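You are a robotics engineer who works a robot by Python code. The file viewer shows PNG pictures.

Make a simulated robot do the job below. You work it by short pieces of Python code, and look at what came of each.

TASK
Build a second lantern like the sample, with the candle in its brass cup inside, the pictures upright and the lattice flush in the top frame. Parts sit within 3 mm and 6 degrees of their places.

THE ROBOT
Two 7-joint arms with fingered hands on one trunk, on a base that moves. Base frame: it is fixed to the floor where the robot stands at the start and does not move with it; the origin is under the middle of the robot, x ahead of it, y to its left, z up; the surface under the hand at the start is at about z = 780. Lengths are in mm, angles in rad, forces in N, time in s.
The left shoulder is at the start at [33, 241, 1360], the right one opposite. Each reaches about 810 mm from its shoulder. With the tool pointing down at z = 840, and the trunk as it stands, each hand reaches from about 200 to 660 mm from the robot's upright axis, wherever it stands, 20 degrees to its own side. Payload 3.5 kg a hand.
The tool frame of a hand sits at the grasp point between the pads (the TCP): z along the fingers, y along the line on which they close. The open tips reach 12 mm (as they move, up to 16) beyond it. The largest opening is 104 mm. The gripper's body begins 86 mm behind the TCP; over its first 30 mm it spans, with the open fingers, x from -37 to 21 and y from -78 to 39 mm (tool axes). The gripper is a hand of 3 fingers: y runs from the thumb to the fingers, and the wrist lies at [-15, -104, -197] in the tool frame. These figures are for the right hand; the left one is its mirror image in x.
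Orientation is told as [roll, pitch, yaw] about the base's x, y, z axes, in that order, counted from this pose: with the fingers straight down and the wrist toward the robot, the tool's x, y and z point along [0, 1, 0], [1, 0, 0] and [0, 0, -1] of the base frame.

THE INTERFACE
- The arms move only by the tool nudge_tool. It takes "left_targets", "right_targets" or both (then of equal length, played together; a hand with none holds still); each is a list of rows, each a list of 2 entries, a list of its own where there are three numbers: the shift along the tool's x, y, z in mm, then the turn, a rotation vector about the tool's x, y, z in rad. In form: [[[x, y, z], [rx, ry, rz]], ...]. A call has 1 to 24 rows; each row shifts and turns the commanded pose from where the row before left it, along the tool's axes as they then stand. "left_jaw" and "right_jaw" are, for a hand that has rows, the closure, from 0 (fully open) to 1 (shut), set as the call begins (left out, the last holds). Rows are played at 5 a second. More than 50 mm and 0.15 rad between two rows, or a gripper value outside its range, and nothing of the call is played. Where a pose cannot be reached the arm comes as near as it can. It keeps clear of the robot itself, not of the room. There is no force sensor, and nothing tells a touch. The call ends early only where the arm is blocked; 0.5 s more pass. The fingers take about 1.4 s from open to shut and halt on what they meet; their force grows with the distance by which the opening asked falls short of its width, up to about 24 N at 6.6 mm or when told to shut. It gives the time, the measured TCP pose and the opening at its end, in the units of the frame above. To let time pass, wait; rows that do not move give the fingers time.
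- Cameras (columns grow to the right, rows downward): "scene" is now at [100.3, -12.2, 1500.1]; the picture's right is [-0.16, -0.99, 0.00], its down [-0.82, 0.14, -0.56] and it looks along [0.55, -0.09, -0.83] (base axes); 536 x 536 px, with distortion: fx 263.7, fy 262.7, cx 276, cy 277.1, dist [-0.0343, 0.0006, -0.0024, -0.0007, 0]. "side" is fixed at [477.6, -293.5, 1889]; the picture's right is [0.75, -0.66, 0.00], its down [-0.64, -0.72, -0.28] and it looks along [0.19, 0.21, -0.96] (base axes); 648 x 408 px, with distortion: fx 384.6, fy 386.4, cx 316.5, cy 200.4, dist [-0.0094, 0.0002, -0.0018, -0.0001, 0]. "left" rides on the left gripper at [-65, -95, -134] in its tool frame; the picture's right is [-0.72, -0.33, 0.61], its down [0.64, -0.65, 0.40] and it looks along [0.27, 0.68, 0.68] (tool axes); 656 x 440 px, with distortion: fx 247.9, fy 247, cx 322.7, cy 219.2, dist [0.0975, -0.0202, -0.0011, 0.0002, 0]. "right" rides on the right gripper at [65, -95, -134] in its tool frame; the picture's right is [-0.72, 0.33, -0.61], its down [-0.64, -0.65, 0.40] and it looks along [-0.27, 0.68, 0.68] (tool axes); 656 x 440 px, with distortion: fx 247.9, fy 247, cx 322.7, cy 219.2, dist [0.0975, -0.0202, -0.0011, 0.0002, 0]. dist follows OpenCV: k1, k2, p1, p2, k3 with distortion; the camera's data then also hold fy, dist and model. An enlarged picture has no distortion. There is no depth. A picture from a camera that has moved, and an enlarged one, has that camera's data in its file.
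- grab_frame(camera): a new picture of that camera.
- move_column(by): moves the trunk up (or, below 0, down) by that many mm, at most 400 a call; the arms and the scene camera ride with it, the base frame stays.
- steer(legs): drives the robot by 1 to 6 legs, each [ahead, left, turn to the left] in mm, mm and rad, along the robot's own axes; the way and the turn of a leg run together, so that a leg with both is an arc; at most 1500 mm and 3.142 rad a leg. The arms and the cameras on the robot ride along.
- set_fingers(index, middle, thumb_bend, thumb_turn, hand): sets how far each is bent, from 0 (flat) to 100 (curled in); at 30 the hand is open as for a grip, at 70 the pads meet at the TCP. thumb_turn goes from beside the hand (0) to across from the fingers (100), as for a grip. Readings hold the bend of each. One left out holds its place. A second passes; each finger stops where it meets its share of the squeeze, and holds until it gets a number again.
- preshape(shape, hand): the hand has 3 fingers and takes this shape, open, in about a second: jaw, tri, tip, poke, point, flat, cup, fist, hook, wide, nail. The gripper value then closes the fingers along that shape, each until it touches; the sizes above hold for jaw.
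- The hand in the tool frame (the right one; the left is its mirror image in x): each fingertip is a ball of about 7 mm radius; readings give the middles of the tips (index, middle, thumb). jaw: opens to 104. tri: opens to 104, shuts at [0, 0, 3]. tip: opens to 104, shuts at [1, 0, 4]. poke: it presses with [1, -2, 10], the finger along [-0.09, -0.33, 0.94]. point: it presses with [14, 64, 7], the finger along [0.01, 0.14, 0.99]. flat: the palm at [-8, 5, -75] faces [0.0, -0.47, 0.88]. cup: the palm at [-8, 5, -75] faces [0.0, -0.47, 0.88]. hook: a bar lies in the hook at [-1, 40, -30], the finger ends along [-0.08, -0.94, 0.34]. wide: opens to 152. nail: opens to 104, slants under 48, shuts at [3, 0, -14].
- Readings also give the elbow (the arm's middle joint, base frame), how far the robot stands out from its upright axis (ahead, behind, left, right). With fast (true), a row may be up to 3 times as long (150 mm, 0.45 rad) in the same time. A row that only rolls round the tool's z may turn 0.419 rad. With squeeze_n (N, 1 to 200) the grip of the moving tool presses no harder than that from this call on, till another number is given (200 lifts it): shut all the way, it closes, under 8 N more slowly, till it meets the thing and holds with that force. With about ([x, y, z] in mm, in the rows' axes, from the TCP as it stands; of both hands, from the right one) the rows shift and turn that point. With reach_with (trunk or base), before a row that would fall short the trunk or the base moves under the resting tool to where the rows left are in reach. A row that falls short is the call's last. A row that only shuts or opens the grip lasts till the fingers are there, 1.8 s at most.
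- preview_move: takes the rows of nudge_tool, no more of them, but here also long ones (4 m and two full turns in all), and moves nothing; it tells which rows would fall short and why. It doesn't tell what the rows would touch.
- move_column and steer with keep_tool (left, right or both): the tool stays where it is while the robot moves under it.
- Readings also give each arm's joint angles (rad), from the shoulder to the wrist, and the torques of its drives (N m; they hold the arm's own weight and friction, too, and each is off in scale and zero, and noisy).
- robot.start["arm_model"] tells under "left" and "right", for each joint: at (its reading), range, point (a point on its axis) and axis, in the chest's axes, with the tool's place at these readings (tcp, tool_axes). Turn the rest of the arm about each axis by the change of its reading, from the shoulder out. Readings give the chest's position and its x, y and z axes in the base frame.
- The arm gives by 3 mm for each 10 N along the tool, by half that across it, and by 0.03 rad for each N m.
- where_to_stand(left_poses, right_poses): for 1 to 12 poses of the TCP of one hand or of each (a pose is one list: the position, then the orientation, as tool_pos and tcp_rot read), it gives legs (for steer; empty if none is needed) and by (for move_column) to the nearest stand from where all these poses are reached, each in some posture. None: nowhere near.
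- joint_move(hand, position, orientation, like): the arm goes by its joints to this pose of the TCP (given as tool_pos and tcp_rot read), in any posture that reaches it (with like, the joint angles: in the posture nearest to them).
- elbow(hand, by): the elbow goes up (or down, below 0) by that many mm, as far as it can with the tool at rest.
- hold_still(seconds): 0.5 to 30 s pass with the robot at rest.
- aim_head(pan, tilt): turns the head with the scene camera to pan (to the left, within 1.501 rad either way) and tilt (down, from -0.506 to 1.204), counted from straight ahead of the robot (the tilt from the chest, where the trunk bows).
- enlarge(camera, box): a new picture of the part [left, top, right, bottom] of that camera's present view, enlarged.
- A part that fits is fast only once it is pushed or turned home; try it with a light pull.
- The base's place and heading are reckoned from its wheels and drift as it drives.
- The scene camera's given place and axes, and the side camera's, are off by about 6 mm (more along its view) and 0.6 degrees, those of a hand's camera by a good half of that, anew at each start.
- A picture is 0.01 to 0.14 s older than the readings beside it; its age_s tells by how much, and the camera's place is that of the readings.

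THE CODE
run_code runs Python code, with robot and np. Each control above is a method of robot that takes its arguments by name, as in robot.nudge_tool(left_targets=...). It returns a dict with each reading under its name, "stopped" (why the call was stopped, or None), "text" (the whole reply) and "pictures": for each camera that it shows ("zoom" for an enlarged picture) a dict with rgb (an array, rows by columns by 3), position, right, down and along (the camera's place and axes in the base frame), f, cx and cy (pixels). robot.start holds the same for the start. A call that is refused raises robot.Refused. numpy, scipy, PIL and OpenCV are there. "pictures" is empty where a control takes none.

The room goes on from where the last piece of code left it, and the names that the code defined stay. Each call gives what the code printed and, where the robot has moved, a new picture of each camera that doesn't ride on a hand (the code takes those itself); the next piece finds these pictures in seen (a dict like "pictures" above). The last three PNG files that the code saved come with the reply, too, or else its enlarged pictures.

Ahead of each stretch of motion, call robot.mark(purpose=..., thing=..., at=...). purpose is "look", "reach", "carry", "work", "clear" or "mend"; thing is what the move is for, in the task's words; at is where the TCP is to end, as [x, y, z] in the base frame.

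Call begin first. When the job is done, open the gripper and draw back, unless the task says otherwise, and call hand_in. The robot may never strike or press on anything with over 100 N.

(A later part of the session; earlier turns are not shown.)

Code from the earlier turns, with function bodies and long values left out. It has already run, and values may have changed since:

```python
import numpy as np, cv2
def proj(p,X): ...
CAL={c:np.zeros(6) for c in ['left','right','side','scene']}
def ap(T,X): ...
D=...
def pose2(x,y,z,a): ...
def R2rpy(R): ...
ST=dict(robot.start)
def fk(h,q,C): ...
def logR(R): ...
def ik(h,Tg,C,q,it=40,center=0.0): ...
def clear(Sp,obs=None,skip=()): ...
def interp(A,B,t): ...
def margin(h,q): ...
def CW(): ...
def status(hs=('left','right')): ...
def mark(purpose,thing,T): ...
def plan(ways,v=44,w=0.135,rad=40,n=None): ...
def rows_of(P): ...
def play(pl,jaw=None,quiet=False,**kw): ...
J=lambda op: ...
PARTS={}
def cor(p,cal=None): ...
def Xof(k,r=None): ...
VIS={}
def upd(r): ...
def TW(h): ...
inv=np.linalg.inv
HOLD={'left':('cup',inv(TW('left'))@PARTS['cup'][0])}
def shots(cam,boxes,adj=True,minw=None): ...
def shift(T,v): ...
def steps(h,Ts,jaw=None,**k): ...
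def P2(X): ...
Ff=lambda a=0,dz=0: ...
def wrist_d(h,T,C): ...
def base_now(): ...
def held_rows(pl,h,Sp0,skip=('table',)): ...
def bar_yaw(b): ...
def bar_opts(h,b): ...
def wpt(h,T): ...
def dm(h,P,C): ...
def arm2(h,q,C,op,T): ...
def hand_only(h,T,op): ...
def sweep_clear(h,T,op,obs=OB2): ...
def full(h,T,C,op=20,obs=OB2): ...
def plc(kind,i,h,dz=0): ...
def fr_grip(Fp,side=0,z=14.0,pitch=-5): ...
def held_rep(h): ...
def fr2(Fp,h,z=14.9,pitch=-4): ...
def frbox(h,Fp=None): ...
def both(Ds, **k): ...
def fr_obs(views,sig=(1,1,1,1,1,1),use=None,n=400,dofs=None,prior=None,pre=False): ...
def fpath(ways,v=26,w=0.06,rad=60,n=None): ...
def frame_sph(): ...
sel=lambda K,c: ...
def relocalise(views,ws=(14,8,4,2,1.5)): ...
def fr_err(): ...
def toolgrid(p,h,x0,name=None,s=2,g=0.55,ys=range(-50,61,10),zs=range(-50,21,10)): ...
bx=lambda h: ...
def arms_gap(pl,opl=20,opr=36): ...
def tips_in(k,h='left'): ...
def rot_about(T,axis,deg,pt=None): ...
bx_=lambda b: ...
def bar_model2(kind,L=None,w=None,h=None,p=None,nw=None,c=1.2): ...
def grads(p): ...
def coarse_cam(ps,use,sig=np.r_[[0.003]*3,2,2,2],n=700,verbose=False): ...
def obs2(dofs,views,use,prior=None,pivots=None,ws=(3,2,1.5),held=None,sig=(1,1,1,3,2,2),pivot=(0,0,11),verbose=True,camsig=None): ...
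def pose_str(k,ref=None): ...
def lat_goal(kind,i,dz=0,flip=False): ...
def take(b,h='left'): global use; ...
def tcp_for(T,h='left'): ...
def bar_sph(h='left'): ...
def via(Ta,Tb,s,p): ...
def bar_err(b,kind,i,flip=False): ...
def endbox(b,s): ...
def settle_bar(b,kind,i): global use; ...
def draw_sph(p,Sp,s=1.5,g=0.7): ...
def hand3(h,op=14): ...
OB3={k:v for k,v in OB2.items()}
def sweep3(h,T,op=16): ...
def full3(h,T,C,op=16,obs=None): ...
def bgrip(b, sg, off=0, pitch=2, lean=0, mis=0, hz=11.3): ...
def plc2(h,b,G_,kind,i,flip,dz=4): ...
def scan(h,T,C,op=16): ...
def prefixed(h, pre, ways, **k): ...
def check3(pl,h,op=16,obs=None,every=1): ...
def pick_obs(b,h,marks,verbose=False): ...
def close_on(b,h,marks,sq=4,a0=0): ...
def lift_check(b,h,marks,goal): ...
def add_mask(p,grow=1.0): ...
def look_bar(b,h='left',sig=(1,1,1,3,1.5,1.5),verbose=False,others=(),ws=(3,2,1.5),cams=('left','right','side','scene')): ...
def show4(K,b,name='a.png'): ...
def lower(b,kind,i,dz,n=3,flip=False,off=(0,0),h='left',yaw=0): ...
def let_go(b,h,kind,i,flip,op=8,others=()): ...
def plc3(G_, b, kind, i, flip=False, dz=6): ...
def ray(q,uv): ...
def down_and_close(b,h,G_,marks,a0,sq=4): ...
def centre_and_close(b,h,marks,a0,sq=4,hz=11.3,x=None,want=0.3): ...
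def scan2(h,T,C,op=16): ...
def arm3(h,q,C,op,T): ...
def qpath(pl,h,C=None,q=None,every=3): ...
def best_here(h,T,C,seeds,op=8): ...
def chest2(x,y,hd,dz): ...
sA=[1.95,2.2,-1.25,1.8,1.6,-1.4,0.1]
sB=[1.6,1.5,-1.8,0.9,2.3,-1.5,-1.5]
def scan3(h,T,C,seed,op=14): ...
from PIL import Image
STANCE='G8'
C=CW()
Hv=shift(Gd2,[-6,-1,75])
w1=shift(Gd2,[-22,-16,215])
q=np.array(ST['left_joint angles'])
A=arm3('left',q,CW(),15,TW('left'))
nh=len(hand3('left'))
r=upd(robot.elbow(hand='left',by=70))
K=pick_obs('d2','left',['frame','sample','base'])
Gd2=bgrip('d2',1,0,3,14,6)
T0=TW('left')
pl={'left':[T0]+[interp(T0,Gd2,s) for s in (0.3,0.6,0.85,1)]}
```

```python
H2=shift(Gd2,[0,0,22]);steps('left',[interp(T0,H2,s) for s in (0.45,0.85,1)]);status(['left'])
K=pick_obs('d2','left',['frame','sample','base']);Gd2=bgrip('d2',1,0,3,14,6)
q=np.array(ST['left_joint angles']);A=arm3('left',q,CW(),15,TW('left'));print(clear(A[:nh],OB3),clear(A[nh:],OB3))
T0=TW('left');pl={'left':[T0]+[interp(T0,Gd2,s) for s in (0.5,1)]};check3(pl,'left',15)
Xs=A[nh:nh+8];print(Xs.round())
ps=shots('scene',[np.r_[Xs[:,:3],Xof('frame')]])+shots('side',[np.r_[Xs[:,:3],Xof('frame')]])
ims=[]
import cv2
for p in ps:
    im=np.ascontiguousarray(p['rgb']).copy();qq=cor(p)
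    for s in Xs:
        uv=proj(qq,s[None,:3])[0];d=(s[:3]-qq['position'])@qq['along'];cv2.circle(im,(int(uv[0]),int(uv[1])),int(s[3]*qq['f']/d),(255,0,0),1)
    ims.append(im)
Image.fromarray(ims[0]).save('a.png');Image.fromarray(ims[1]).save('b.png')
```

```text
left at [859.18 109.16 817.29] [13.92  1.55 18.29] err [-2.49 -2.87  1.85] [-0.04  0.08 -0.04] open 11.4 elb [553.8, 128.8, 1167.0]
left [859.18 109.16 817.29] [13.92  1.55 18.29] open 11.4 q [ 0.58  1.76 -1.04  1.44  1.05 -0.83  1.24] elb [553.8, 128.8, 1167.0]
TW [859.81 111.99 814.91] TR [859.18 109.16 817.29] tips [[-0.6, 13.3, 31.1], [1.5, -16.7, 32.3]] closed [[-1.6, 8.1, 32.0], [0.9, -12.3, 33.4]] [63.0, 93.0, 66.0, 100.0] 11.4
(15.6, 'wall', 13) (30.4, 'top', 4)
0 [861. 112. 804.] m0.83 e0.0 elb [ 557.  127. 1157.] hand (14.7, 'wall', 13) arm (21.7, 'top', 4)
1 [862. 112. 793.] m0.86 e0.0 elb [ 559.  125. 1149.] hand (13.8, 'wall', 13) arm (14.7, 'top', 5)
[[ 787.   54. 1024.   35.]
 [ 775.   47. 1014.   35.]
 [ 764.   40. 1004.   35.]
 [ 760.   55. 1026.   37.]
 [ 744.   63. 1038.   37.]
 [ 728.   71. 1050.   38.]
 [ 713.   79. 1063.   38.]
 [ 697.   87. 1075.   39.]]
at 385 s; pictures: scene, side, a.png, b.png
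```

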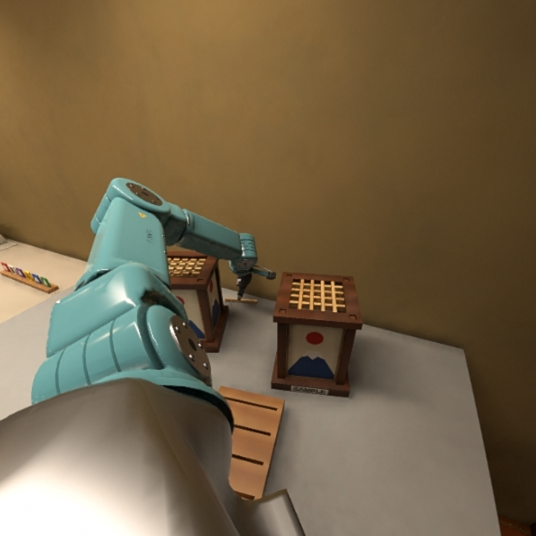

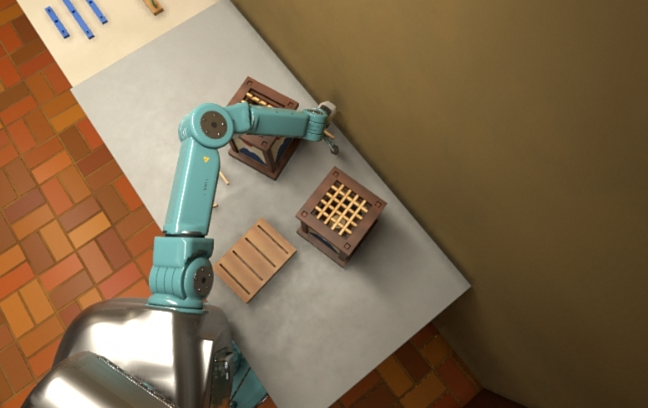

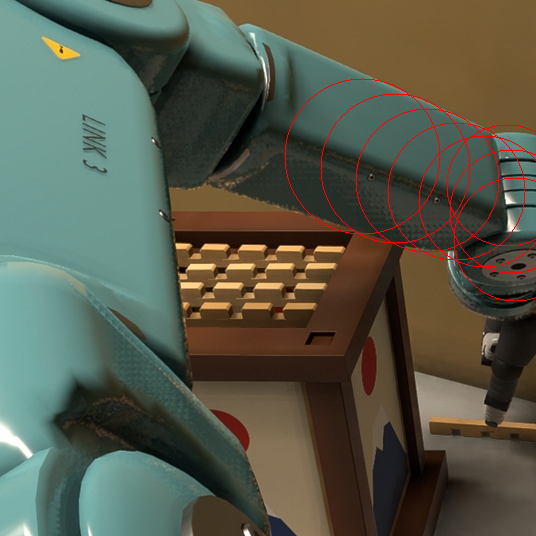

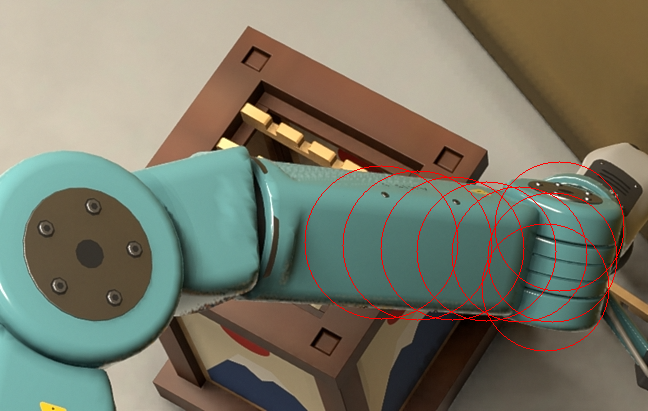

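```python
K,ok=down_and_close('d2','left',Gd2,['frame','sample','base'],a0=3);print(ok);status(['left']);show4(K,'d2')
q=np.array(ST['left_joint angles']);A=arm3('left',q,CW(),15,TW('left'));print(clear(A[:nh],OB3),clear(A[nh:],OB3))
```

```text
left at [860.   110.65 794.39] [13.92  1.55 18.29] err [-1.59 -1.33  0.95] [-0.04  0.08 -0.02] open 11.4 elb [560.5, 127.4, 1147.2]
TW [861.69 112.78 793.7 ] TR [860.   110.65 794.39] tips [[-1.1, 15.0, 9.9], [1.1, -15.0, 11.1]] closed [[-2.1, 9.8, 10.8], [0.5, -10.5, 12.1]] [63.0, 93.0, 66.0, 100.0] 11.4
offset toward the index -0.35, mean height 11.49
left opening 0.1 tips [[-1.2, 8.2, 3.8], [8.8, -4.4, -50.0], [0.1, -7.8, 2.9]] bend [67.0, 95.0, 70.0, 100.0] t 387.2
d2 at [1.21 0.02 0.3 ] rpy [-4.3  -0.52  1.65] [[-0.4, 7.5, 11.0], [-0.1, -8.5, 11.4]]
True
left [861.63 111.54 793.84] [13.91  1.55 18.24] open 0.1 q [ 0.56  1.71 -1.05  1.39  1.02 -0.8   1.26] elb [560.5, 127.4, 1147.2]
(13.7, 'wall', 13) (15.8, 'top', 5)
at 387 s; pictures: scene, side, a.png
```

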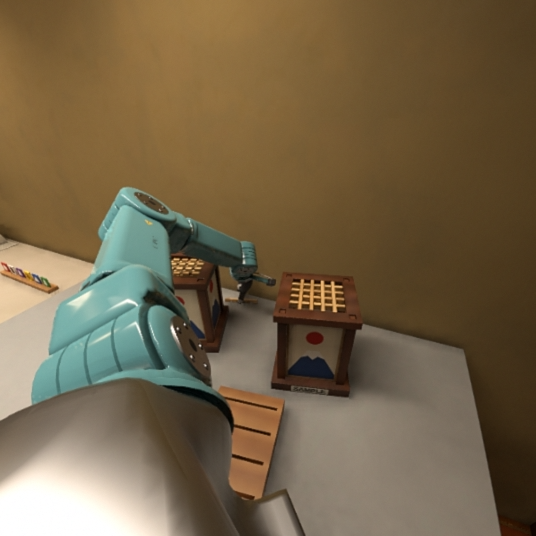

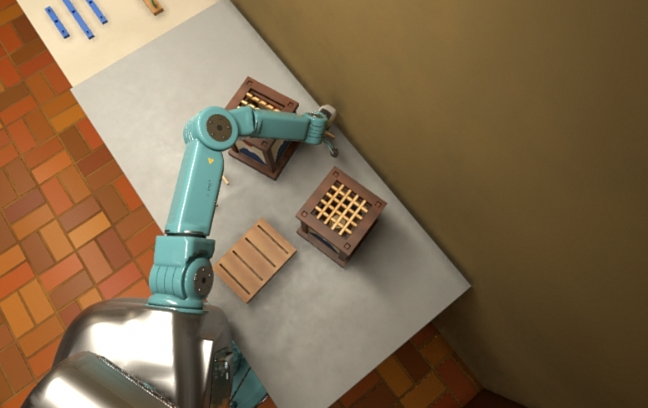

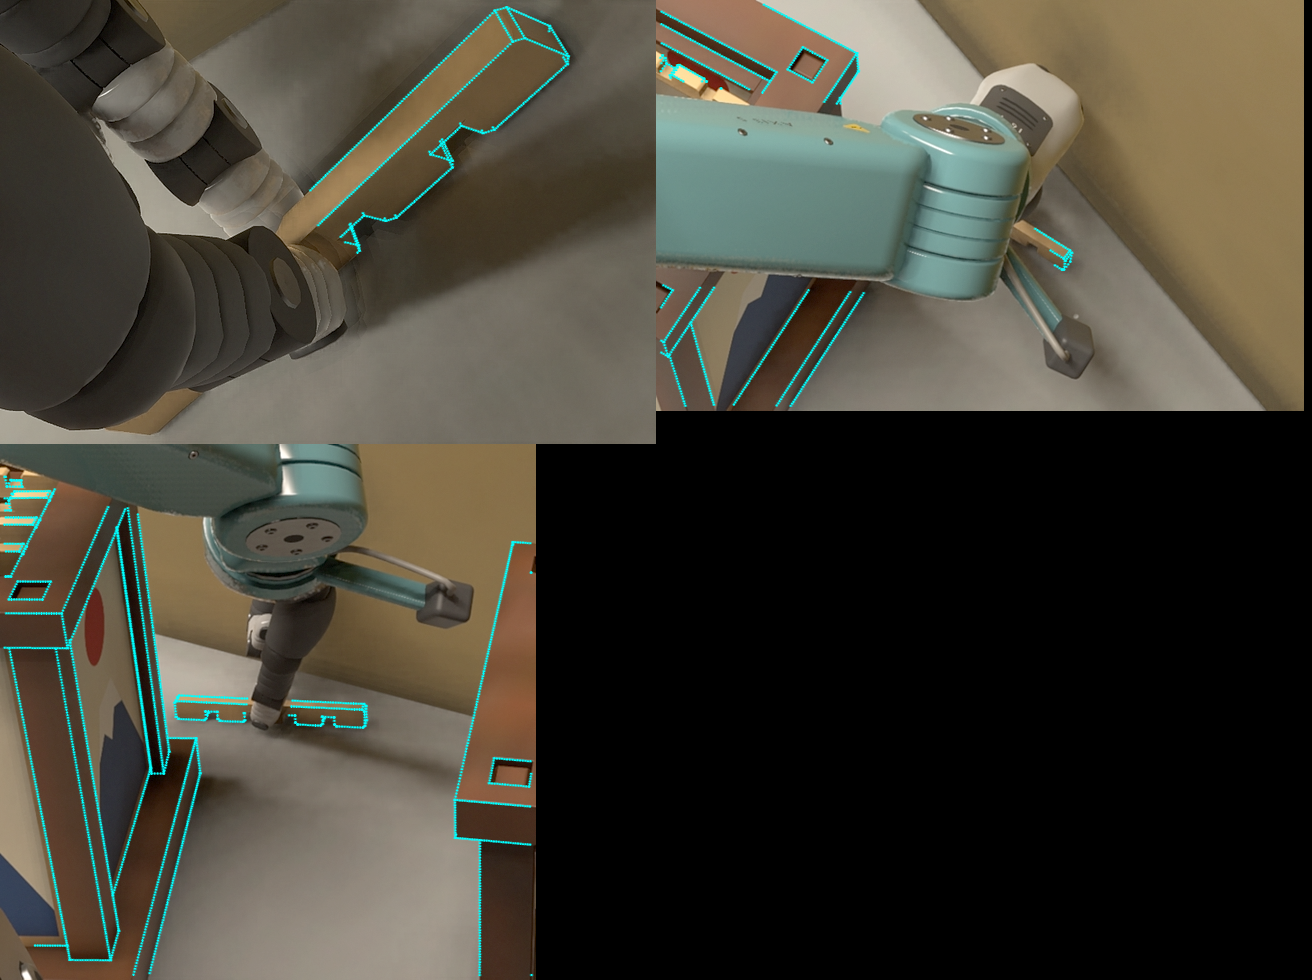

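```python
K=lift_check('d2','left',['frame','sample','base'],lat_goal('d',2,5,True));show4(K,'d2')
Td=tcp_for(lat_goal('d',2,5,True),'left');print(Td[:3,3],np.degrees(R2rpy(Td[:3,:3])))
sD=[0.6,1.8,-1.0,1.5,1.1,-0.9,0.2]
print(scan3('left',Td,CW(),sA,8))
```

```text
left at [860.82 111.94 805.99] [13.92  1.5  18.35] err [-0.82  0.4   0.15] [ 0.02 -0.05  0.11] open 0.1 elb [560.3, 128.4, 1157.1]
d2 at [861.22 111.51 791.18] rpy [ -5.24  -0.6  -76.4 ] [[-1.2, 9.3, 8.6], [-0.9, -7.6, 10.6]] change in hand [ 0.77 -1.17  0.73] [-0.98 -0.11  0.19] 0.1
[696.7  193.26 996.53] [ 14.09  -3.76 -67.4 ]
d466 1234:0.0/157 1207:0.1/157 1178:0.1/157 1146:0.1/158 1114:0.1/154 1083:0.2/143 1069:0.2/120 1042:0.2/102 1020:0.1/83
at 389 s; pictures: scene, side, a.png
```

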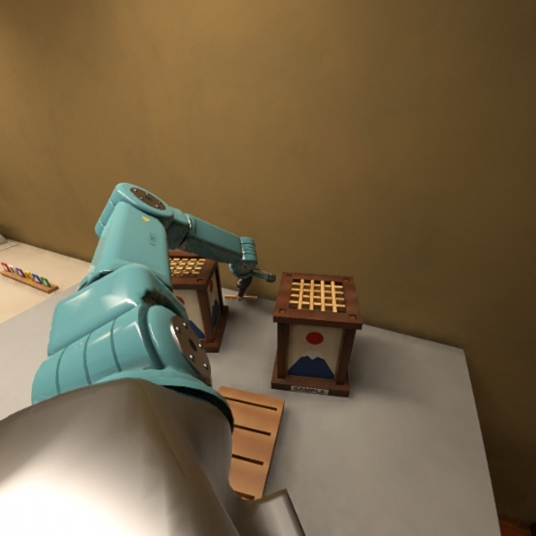

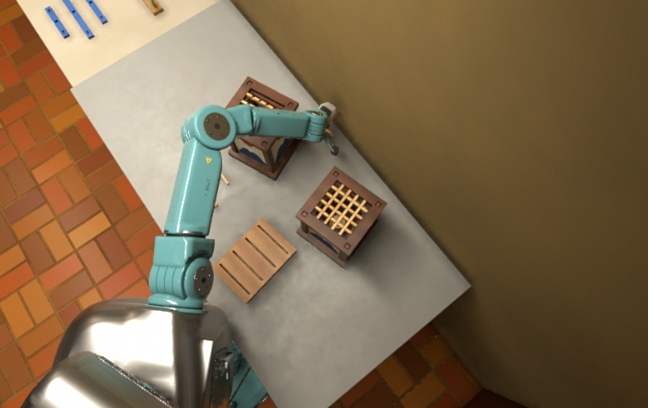

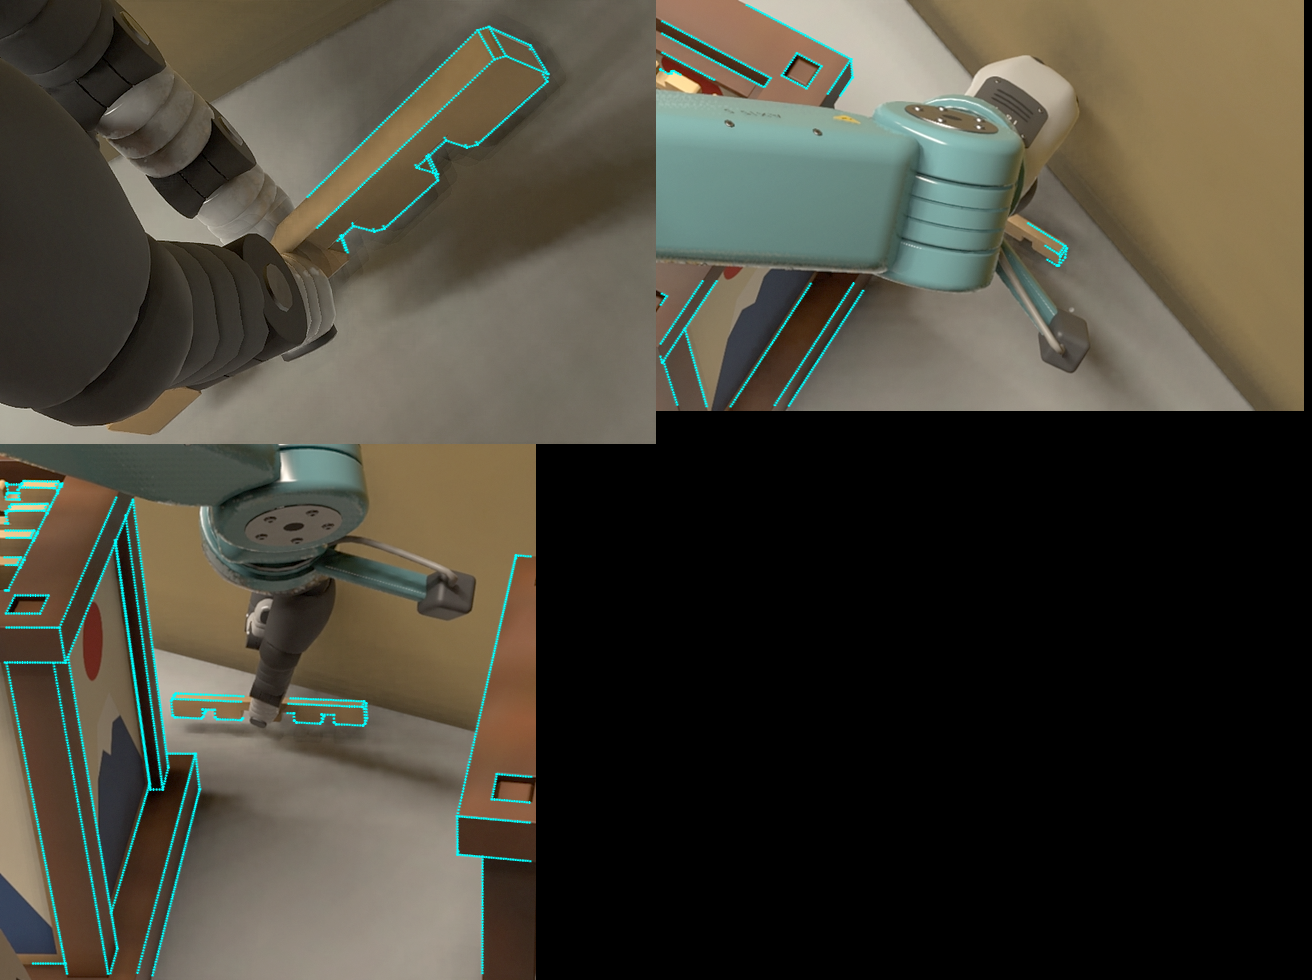

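```python
import time
t0=time.time()
def gq(b,sg,lean=0,mis=3): return bgrip(b,sg,0,5,lean,mis)
for b in ('d1','d3','d4'):
    for sg in (1,-1):
        T=gq(b,sg);print(b,sg,T[:3,3].round(),np.degrees(R2rpy(T[:3,:3])).round(),sweep3('left',T,15))
seeds=[[1.4,0.6,-1.05,1.7,0.75,-1.7,1.15],[1.6,1.5,-1.6,1.3,1.8,-1.5,-0.8]]
Tl=[lat_goal('d',i,4,True)@inv(PARTS['d3'][0])@gq('d3',1) for i in (0,3)]
print([np.degrees(R2rpy(T[:3,:3])).round() for T in Tl])
def fmt(r): return r[1].split(' b')[0]+('' if 'ez' not in r[1] else ' '+r[1].split(' ')[3])
for (x,y,hd) in [(96,-172,-15),(104,-60,-15),(104,-60,0),(110,20,-15),(115,100,-15),(115,100,-30),(124,205,-18)]:
  for dz in (-230,-130):
    C=chest2(x,y,hd,dz);o=[]
    for nm,T in (('d1',gq('d1',-1)),('d3',gq('d3',1)),('d4',gq('d4',-1)),('p0',Tl[0]),('p3',Tl[1]),('d2',Td)):
        o.append(nm+':'+fmt(best_here('left',T,C,seeds,15)))
    print(x,y,hd,dz,' '.join(o))
    if time.time()-t0>100: break
```

```text
d1 1 [643. 347. 793.] [ 0.  5. 69.] (-20.8, 'top', 35)
d1 -1 [643. 346. 793.] [   0.    5. -111.] (45.7, 'top', 26)
d3 1 [537. 215. 793.] [ 0.  5. -3.] (16.7, 'top', 26)
d3 -1 [535. 215. 793.] [  0.   5. 177.] (-26.9, 'top', 33)
d4 1 [417. 152. 793.] [ 0.  5. 72.] (117.4, 'rack', 4)
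d4 -1 [417. 151. 793.] [   0.    5. -108.] (107.5, 'top', 34)
[array([ -0.,   5., -69.]), array([ -0.,   5., -69.])]
96 -172 -15 -230 d1:d600 d3:m0.31(j4) d313 d4:m0.31(j4) d314 p0:m0.46(j6) d495 p3:m0.46(j6) d506 d2:m0.81(j5) d454
96 -172 -15 -130 d1:d642 d3:m0.58(j4) d377 d4:m0.59(j4) d378 p0:m0.61(j6) d509 p3:m0.58(j6) d518 d2:m0.78(j5) d469
104 -60 -15 -230 d1:m0.46(j6) d529 d3:m0.06(j4) d251 d4:m0.08(j4) d254 p0:m0.46(j6) d453 p3:m0.47(j6) d450 d2:m0.67(j4) d396
104 -60 -15 -130 d1:d577 d3:m0.37(j4) d329 d4:m0.39(j4) d332 p0:m0.70(j6) d470 p3:m0.71(j6) d465 d2:m0.76(j4) d414
104 -60 0 -230 d1:m0.46(j6) d564 d3:m0.22(j4) d292 d4:m0.24(j4) d297 p0:m0.51(j6) d506 p3:m0.47(j6) d497 d2:m0.73(j6) d443
104 -60 0 -130 d1:d615 d3:m0.54(j4) d367 d4:m0.56(j4) d371 p0:m0.62(j6) d525 p3:m0.59(j6) d516 d2:m0.97(j6) d465
110 20 -15 -230 d1:m0.56(j6) d487 d3:d231 d4:d237 p0:m0.48(j6) d439 p3:m0.49(j6) d425 d2:m0.55(j4) d370
110 20 -15 -130 d1:m0.63(j6) d540 d3:m0.32(j4) d316 d4:m0.34(j4) d320 p0:m0.72(j6) d457 p3:m0.74(j6) d441 d2:m0.64(j4) d390
115 100 -15 -230 d1:m0.64(j6) d457 d3:d239 d4:m0.04(j4) d246 p0:m0.48(j6) d440 p3:m0.49(j6) d414 d2:m0.51(j4) d361
115 100 -15 -130 d1:m0.75(j6) d514 d3:m0.34(j4) d323 d4:m0.37(j4) d328 p0:m0.72(j6) d458 p3:m0.74(j6) d432 d2:m0.61(j4) d383
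115 100 -30 -230 d1:m0.60(j5) d427 d3:d192 d4:d197 p0:m0.58(j6) d386 p3:m0.54(j4) d367 d2:m0.31(j4) d313
115 100 -30 -130 d1:m0.66(j5) d481 d3:m0.19(j4) d283 d4:m0.21(j4) d288 p0:m0.70(j4) d402 p3:m0.60(j4) d381 d2:m0.38(j4) d331
124 205 -18 -230 d1:m0.75(j6) d424 d3:m0.14(j4) d272 d4:m0.17(j4) d280 p0:m0.49(j6) d447 p3:m0.48(j6) d408 d2:m0.51(j4) d360
124 205 -18 -130 d1:m0.88(j6) d485 d3:m0.45(j4) d349 d4:m0.48(j4) d355 p0:m0.72(j6) d466 p3:m0.72(j6) d427 d2:m0.61(j4) d383
at 389 s; pictures: none, as the robot has not moved
```

```python
T0=TW('left');Th=tcp_for(lat_goal('d',2,55,True),'left')
Tm=interp(T0,Th,0.8);Tm[2,3]=1045
w1=shift(T0,[-14,-6,150]);w2=interp(T0,Th,0.16);w2[2,3]=1038;w2[:3,:3]=interp(T0,Th,0.1)[:3,:3]
pl=plan({'left':[w1,w2,Tm]},v=40);check3(pl,'left',8);held_rows(pl,'left',bar_sph('left'));q=qpath(pl,'left')
print(robot.preview_move(left_targets=rows_of(pl['left']))['text'])
for (x,y,hd,dz) in [(92,-173,-47,-180),(92,-173,-47,-130),(92,-173,-35,-130),(92,-173,-23,-130),(92,-173,-12,-130),(99,-90,-12,-130),(105,-10,-12,-130),(112,70,-12,-130)]:
    C=chest2(x,y,hd,dz)
    for k in range(3): q,e=ik('left',Tm,C,q,it=14,center=0.03)
    print(x,y,hd,dz,q.round(2),'m%.2f e%.1f d%d'%(margin('left',q),e,wrist_d('left',Tm,C)),fk('left',q,C)[1][3].round())
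```

```text
0 [861. 112. 823.] m0.79 e0.0 elb [ 553.  129. 1168.] hand (14.8, 'wall', 16) arm (33.7, 'top', 4)
1 [858. 111. 856.] m0.72 e0.0 elb [ 544.  133. 1189.] hand (17.8, 'wall', 16) arm (56.4, 'top', 2)
2 [854. 109. 895.] m0.64 e0.0 elb [ 533.  137. 1211.] hand (21.3, 'wall', 16) arm (84.5, 'top', 2)
3 [850. 108. 934.] m0.57 e0.0 elb [ 521.  140. 1229.] hand (25.1, 'wall', 16) arm (106.7, 'wall', 0)
4 [845. 112. 973.] m0.50 e0.0 elb [ 506.  144. 1247.] hand (27.4, 'top', 2) arm (115.3, 'wall', 0)
5 [ 840.  120. 1011.] m0.42 e0.0 elb [ 486.  150. 1262.] hand (25.2, 'top', 0) arm (128.2, 'wall', 0)
6 [ 828.  129. 1037.] m0.35 e0.0 elb [ 461.  162. 1269.] hand (37.0, 'top', 0) arm (150.1, 'wall', 0)
7 [ 814.  136. 1039.] m0.30 e0.0 elb [ 439.  176. 1263.] hand (36.6, 'top', 0) arm (171.7, 'wall', 0)
8 [ 801.  143. 1040.] m0.27 e0.0 elb [ 419.  189. 1253.] hand (37.2, 'top', 0) arm (191.6, 'wall', 0)
9 [ 788.  149. 1041.] m0.23 e0.0 elb [ 401.  200. 1239.] hand (38.0, 'top', 0) arm (207.5, 'top', 2)
10 [ 774.  156. 1042.] m0.21 e0.0 elb [ 386.  210. 1220.] hand (38.8, 'top', 0) arm (207.0, 'top', 5)
11 [ 761.  162. 1043.] m0.19 e0.0 elb [ 375.  218. 1201.] hand (39.6, 'top', 0) arm (201.8, 'top', 6)
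12 [ 747.  169. 1044.] m0.18 e0.0 elb [ 368.  223. 1182.] hand (40.4, 'top', 0) arm (196.1, 'top', 6)
13 [ 736.  174. 1045.] m0.18 e0.0 elb [ 364.  225. 1168.] hand (41.1, 'top', 0) arm (192.0, 'top', 7)
14 [ 730.  177. 1045.] m0.18 e0.0 elb [ 364.  226. 1159.] hand (41.4, 'top', 0) arm (189.5, 'top', 7)
39:wall 42:wall 45:wall 42:postFR 33:top 31:top 40:top 37:top 36:top 36:top 37:top 37:top 38:top 39:top 39:top
0 [861. 112. 823.] [ 0.58  1.77 -1.04  1.43  1.07 -0.83  1.22] m0.79 e0.0 [ 553.  129. 1168.]
3 [850. 108. 934.] [ 0.65  1.99 -0.92  1.57  1.26 -0.97  1.06] m0.57 e0.0 [ 521.  140. 1229.]
6 [ 828.  129. 1037.] [ 0.85  2.21 -0.94  1.61  1.52 -0.95  0.59] m0.35 e0.0 [ 461.  162. 1269.]
9 [ 788.  149. 1041.] [ 1.21  2.33 -1.15  1.7   1.73 -0.86 -0.04] m0.23 e0.0 [ 401.  200. 1239.]
12 [ 747.  169. 1044.] [ 1.55  2.38 -1.23  1.63  1.97 -1.06 -0.7 ] m0.18 e0.0 [ 368.  223. 1182.]
14 [ 730.  177. 1045.] [ 1.66  2.38 -1.23  1.57  2.03 -1.22 -0.93] m0.18 e0.0 [ 364.  226. 1159.]
every row is in reach
left fingertips at the last pose, as now bent (base frame): [[734.0, 174.0, 1041.0], [721.0, 183.0, 1101.0], [723.0, 188.0, 1043.0]]
92 -173 -47 -180 [ 1.76  2.36 -1.39  1.61  1.95 -1.13 -0.94] m0.20 e0.0 d443 [ 358.  234. 1184.]
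92 -173 -47 -130 [ 1.82  2.35 -1.56  1.63  1.88 -1.04 -0.95] m0.21 e0.0 d440 [ 354.  242. 1211.]
92 -173 -35 -130 [ 1.79  2.04 -1.6   1.66  1.83 -0.95 -0.81] m0.52 e0.0 d434 [ 356.  280. 1221.]
92 -173 -23 -130 [ 1.75  1.69 -1.59  1.6   1.81 -0.89 -0.72] m0.88 e0.0 d445 [ 359.  304. 1230.]
92 -173 -12 -130 [ 1.71  1.34 -1.56  1.47  1.79 -0.88 -0.69] m1.01 e0.0 d468 [ 361.  310. 1232.]
99 -90 -12 -130 [ 1.72  1.27 -1.57  1.66  1.56 -0.85 -0.34] m0.85 e0.0 d433 [ 388.  380. 1232.]
105 -10 -12 -130 [ 1.72  1.13 -1.57  1.76  1.36 -0.88 -0.03] m0.75 e0.0 d414 [ 426.  434. 1232.]
112 70 -12 -130 [ 1.71  0.95 -1.56  1.79  1.2  -0.94  0.22] m0.72 e0.0 d408 [ 470.  473. 1232.]
at 389 s; pictures: scene, side
```

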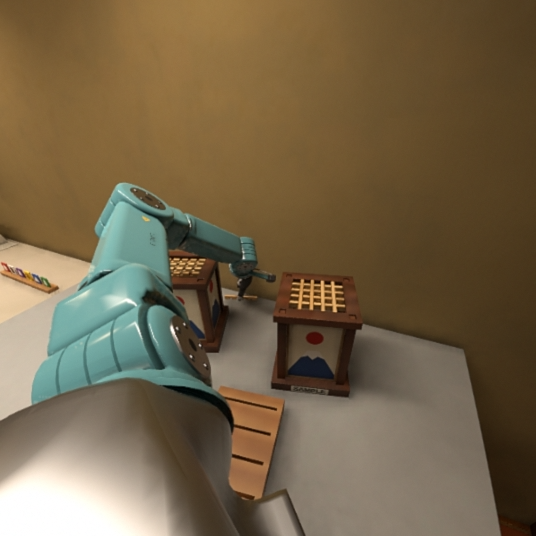

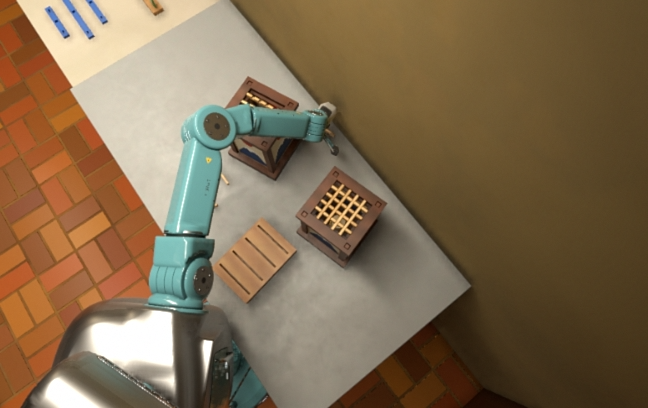

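```python
mark('carry','lattice bar',Td)
play(pl);status(['left']);PARTS['d2'][0]=TW('left')@HOLD['left'][1]
M0=HOLD['left'][1].copy();K=look_bar('d2','left',ws=(5,3,2,1.5),cams=('left','side','scene'));dM=inv(M0)@HOLD['left'][1];print(tips_in('d2'),dM[:3,3],np.degrees(logR(dM[:3,:3])));show4(K,'d2')
```

```text
left at [ 727.23  175.68 1045.78] [ 13.74  -3.21 -50.23] err [-2.6  -1.46  0.78] [-0.09 -0.5   0.04] open 0.1 elb [352.2, 228.3, 1173.2]
left [ 727.23  175.68 1045.78] [ 13.74  -3.21 -50.23] open 0.1 q [ 1.6   2.42 -1.25  1.59  2.1  -1.15 -0.96] elb [352.2, 228.3, 1173.2]
[[-0.1, 8.1, 10.8], [-0.1, -8.7, 11.5]] [-1.09  0.87 -1.17] [-1.18  0.95  1.08]
at 392 s; pictures: scene, side, a.png
```

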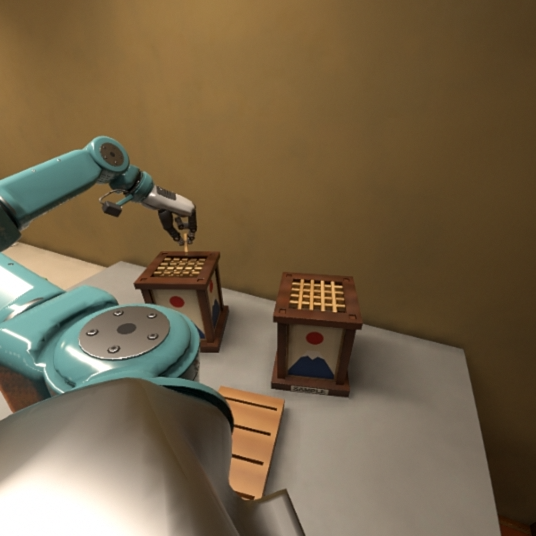

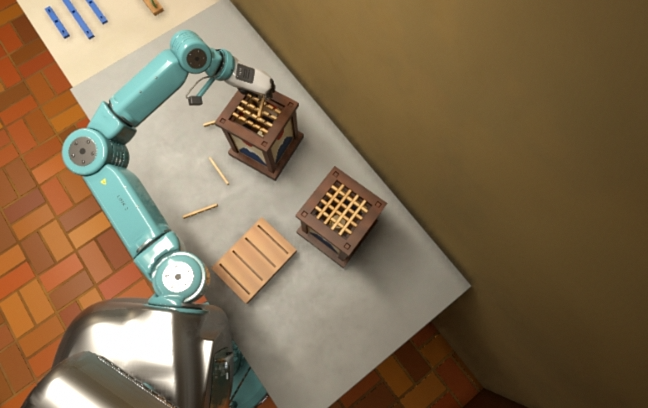

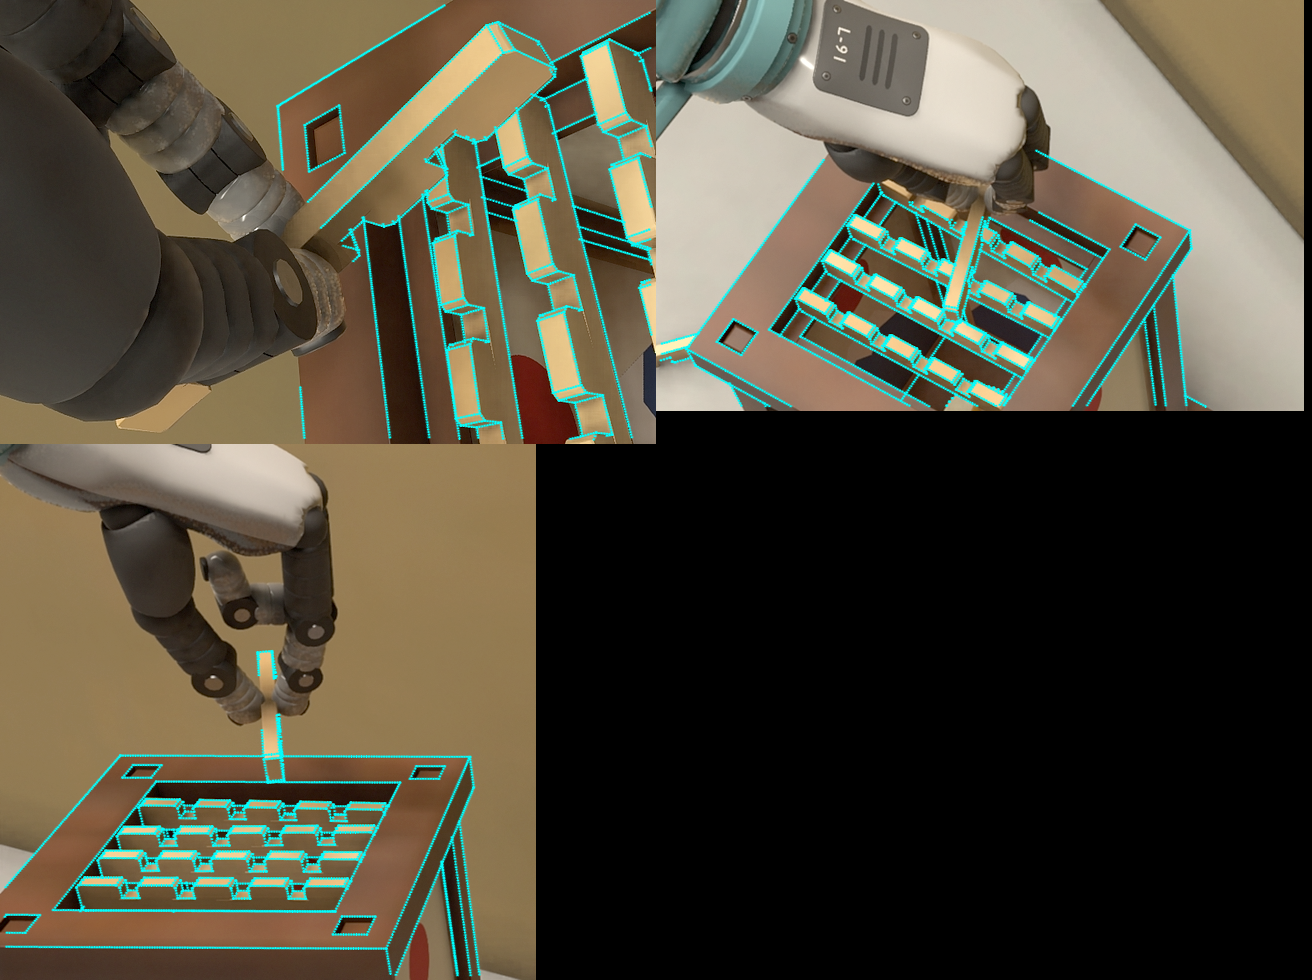

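```python
r=upd(robot.steer(legs=[[0,0,float(np.radians(35))]],keep_tool='left'));print(r['stopped'],ST['robot x, y, heading'])
CAL['G9']=CAL[STANCE].copy();STANCE='G9';VIS.clear();status()
if not r['stopped']:
    r=upd(robot.move_column(by=100,keep_tool='left'));print(r['stopped'])
    r=upd(robot.aim_head(pan=0.72,tilt=0.6));status();print(CW()[:3,3])
```

```text
None [100.1, -174.4, -0.217]
left [ 729.17  170.85 1045.78] [ 13.63  -2.87 -50.46] open 0.1 q [ 1.41  1.34 -0.79  1.54  1.62 -1.29 -0.57] elb [384.2, 305.8, 1118.3]
right [ 446.09 -580.34  891.12] [ -0.18  -0.11 -16.25] open 8.0 q [ 0.46  1.3  -0.34  2.41  0.82 -1.35  0.98] elb [118.6, -716.9, 1054.5]
None
left [ 730.17  170.94 1045.28] [ 13.63  -2.87 -50.46] open 0.2 q [ 1.16  1.29 -0.9   1.47  1.61 -1.01 -0.65] elb [360.1, 307.0, 1195.1]
right [ 444.89 -580.81  992.52] [ -0.07  -0.11 -16.25] open 8.0 q [ 0.46  1.14 -0.35  2.3   0.79 -1.44  0.86] elb [117.4, -698.6, 1115.6]
[ 129.88 -179.64 1236.67]
at 401 s; pictures: scene, side
```

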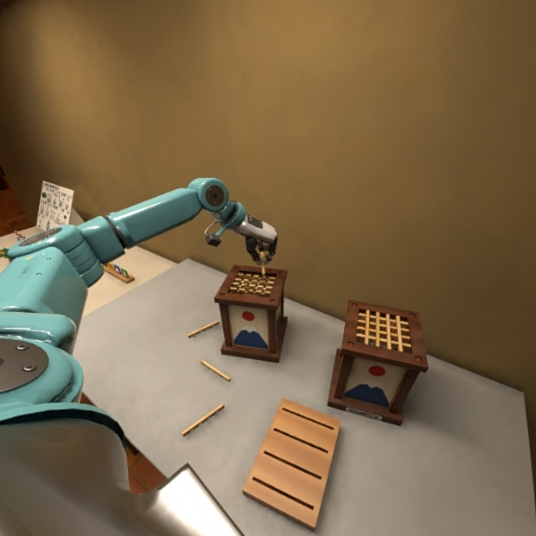

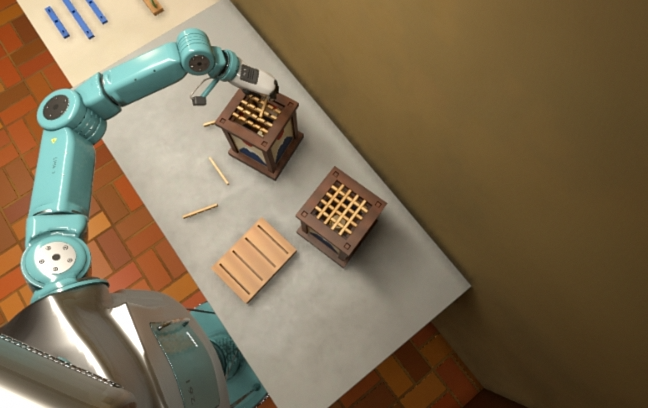

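```python
PARTS['d2'][0]=TW('left')@HOLD['left'][1]
Ks=relocalise({'left':['frame','sample'],'scene':['frame','base','sample','rack']},ws=(14,8,4,2,1.5))
PARTS['d2'][0]=TW('left')@HOLD['left'][1]
US=[('u3',0,0),('u1',1,0),('u4',2,1),('u2',3,0)]
K=look_bar('d2','left',ws=(4,2,1.5),cams=('left','side','scene'),others=('u1','u2','u3','u4'));print(tips_in('d2'))
def Fq_():
    P=PARTS['frame'][0];return pose2(P[0,3],P[1,3],Ff()[2,3],bar_yaw('frame'))
def notches():
    # deviations of each lower bar's notches from the nominal crossings, in the frame's axes (x: along the upper bars, y: across them)
    out=np.zeros((4,4,2))
    for b,i,fl in US:
        N=ap(inv(Fq_())@PARTS[b][0],[[(j-1.5)*D['pitch'],0,6] for j in range(4)]);N=N[np.argsort(N[:,1])]
        out[i]=N[:,:2]-np.array([[(i-1.5)*D['pitch'],(j-1.5)*D['pitch']] for j in range(4)])
    for j in range(4): print('upper slot',j,'dx',out[:,j,0].round(2),'dy',out[:,j,1].round(2))
    return out
NT=notches();print(D);show4(K,'d2')
```

```text
le:2001/2080(0.27) le:750/758(0.20)
  left adj [0.15 0.07 0.12] [ 0.49 -0.98  0.72] sd [0.27 0.27 0.21 0.07 0.07 0.05]
  sc:1713/1775(0.31) sc:1279/1311(0.22) sc:973/983(0.19) sc:433/438(0.08)
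  scene adj [0.01 0.2  0.12] [-0.31 -0.2  -0.52] sd [0.25 0.24 0.15 0.18 0.17 0.08]
left [ 0.02 -0.03 -0.18] [ 0.41 -0.4   2.48] sd [0.14 0.11 0.15]
right [-0.22  0.2  -0.07] [ 0.45 -1.97 -0.73] sd [0.16 0.16 0.17]
scene [-0.08 -0.29 -0.12] [ 0.46  7.91 -4.78] sd [0.18 0.19 0.19]
G9 [-0.01  0.   -0.93] [-3.06  3.92  0.03] rms [0.06 0.07 0.06 0.64 0.66 0.68]
[[-0.3, 6.3, 10.5], [-0.8, -9.8, 11.6]]
upper slot 0 dx [ 0.47 -0.19  0.17 -1.1 ] dy [-0.35 -0.25 -0.03  0.34]
upper slot 1 dx [ 0.48 -0.14 -0.31 -0.38] dy [-0.35 -0.25 -0.04  0.33]
upper slot 2 dx [ 0.49 -0.08 -0.8   0.34] dy [-0.35 -0.25 -0.04  0.32]
upper slot 3 dx [ 0.51 -0.02 -1.28  1.05] dy [-0.35 -0.25 -0.05  0.31]
{'bw': np.float64(170.57086568589668), 'bt': np.float64(23.586305232492055), 'sp': np.float64(128.6797717399466), 'hole': np.float64(12.61377020041149), 'thole': np.float64(12.723059598496372), 'tw': np.float64(160.5787141372661), 'tt': np.float64(15.60432775405197), 'rw': np.float64(108.57435618522776), 'ow': np.float64(92.3592731733597), 'lt': np.float64(3.685452174959092), 'zt': np.float64(778.9402554792902), 'pl': np.float64(171.30469196492007), 'pw': np.float64(17.862984114088547), 'bl': np.float64(107.19141797920305), 'bwid': np.float64(5.963342799900866), 'bh': np.float64(11.782355914411514), 'pitch': np.float64(22.065352258699647), 'tn': np.float64(11.761596870766772), 'tl': np.float64(13.756479313424846), 'tl2': np.float64(13.756479313424846), 'gw': np.float64(5.385121855164411), 'gd': 4, 'ch': 1.2, 'nw': np.float64(6.66537408033737), 'nW': np.float64(117.15349663380046), 'nH': 168, 'nT': np.float64(4.01117028228306), 'rz': np.float64(808.7283030789322), 'cR': np.float64(23.89274330137483), 'cr': np.float64(20.862002699284606), 'cH': np.float64(20.688019979299675), 'cf': np.float64(10.612732212426664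), 'chr': np.float64(6.440210382561574)}
at 401 s; pictures: a.png
```

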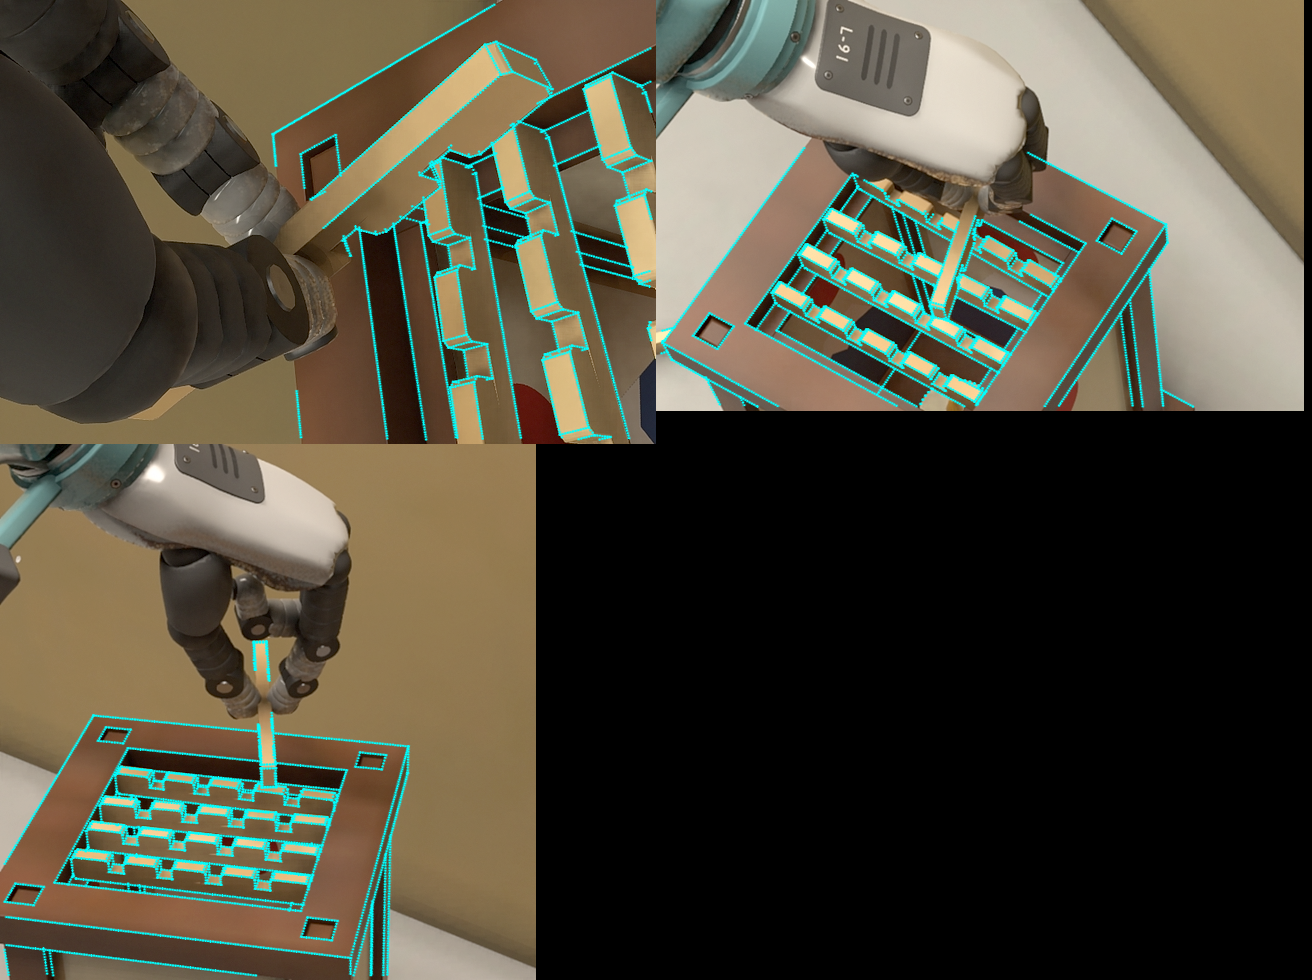

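```python
Tg=tcp_for(lat_goal('d',2,17,True),'left');T0=TW('left')
w=shift(Tg,[0,0,16]);pl=plan({'left':[w,Tg]},v=25,w=0.1,rad=12);held_rows(pl,'left',bar_sph('left'));play(pl)
K=look_bar('d2','left',ws=(4,2,1.5),cams=('left','side','scene'));bar_err('d2','d',2,True);print(tips_in('d2'));status(['left']);show4(K,'d2')
```

```text
33:top 27:top 21:top 4:top
left at [ 695.93  190.76 1011.75] [ 13.23  -3.27 -65.5 ] err [ 0.13 -2.3   2.26] [-0.02 -0.06 -0.07] open 0.2 elb [341.5, 320.1, 1197.3]
d2 vs slot: bottom centre [-0.82  1.62 19.05] rpy [ 0.85 -0.05 -0.41] ends [[-54.41, 2.01, 18.99], [52.78, 1.23, 19.1]]
[[-0.2, 6.3, 10.5], [-0.6, -9.9, 11.8]]
left [ 696.97  191.98 1011.61] [ 13.18  -3.33 -65.5 ] open 0.2 q [ 1.01  1.37 -0.87  1.41  1.93 -1.02 -1.13] elb [341.5, 320.1, 1197.3]
at 402 s; pictures: scene, side, a.png
```

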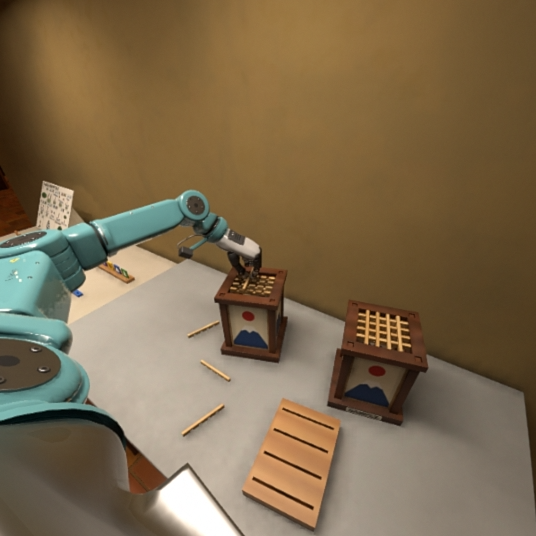

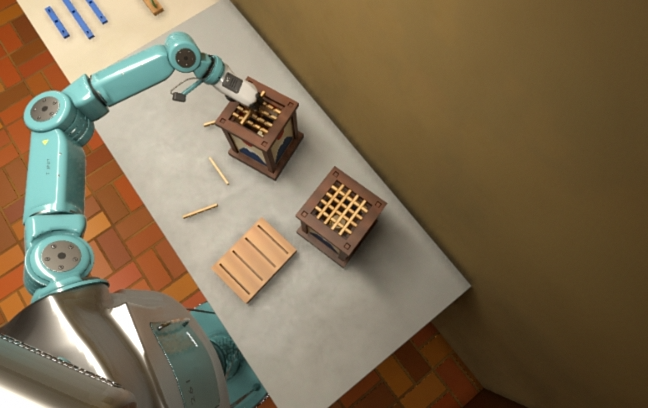

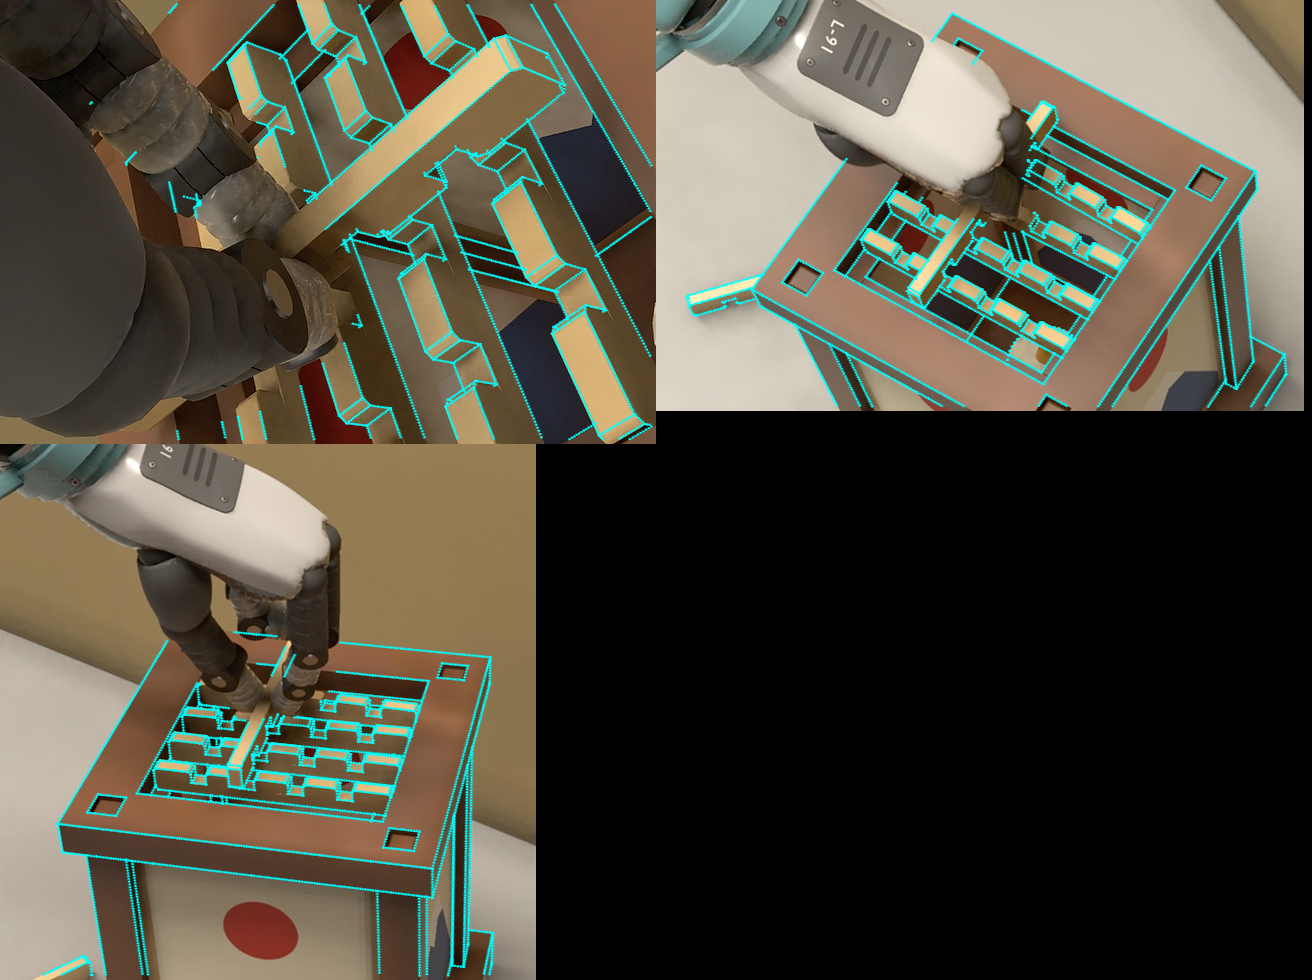

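```python
lower('d2','d',2,13,n=2,flip=True,off=(0.15,0.08),yaw=0.5)
K=look_bar('d2','left',cams=('left','side','scene'));bar_err('d2','d',2,True);print(tips_in('d2'));show4(K,'d2')
```

```text
left at [ 693.17  193.21 1004.15] [ 13.23  -2.53 -64.64] err [-2.46  0.27 -1.41] [-0.08  0.09 -0.06] open 0.2 elb [338.9, 321.1, 1198.4]
d2 vs slot: bottom centre [ 1.59 -1.8  12.08] rpy [ 0.05 -0.04  2.61] ends [[-51.95, -4.24, 12.05], [55.13, 0.64, 12.12]]
[[-0.4, 6.3, 10.6], [-0.6, -8.7, 11.1]]
at 403 s; pictures: scene, side, a.png
```

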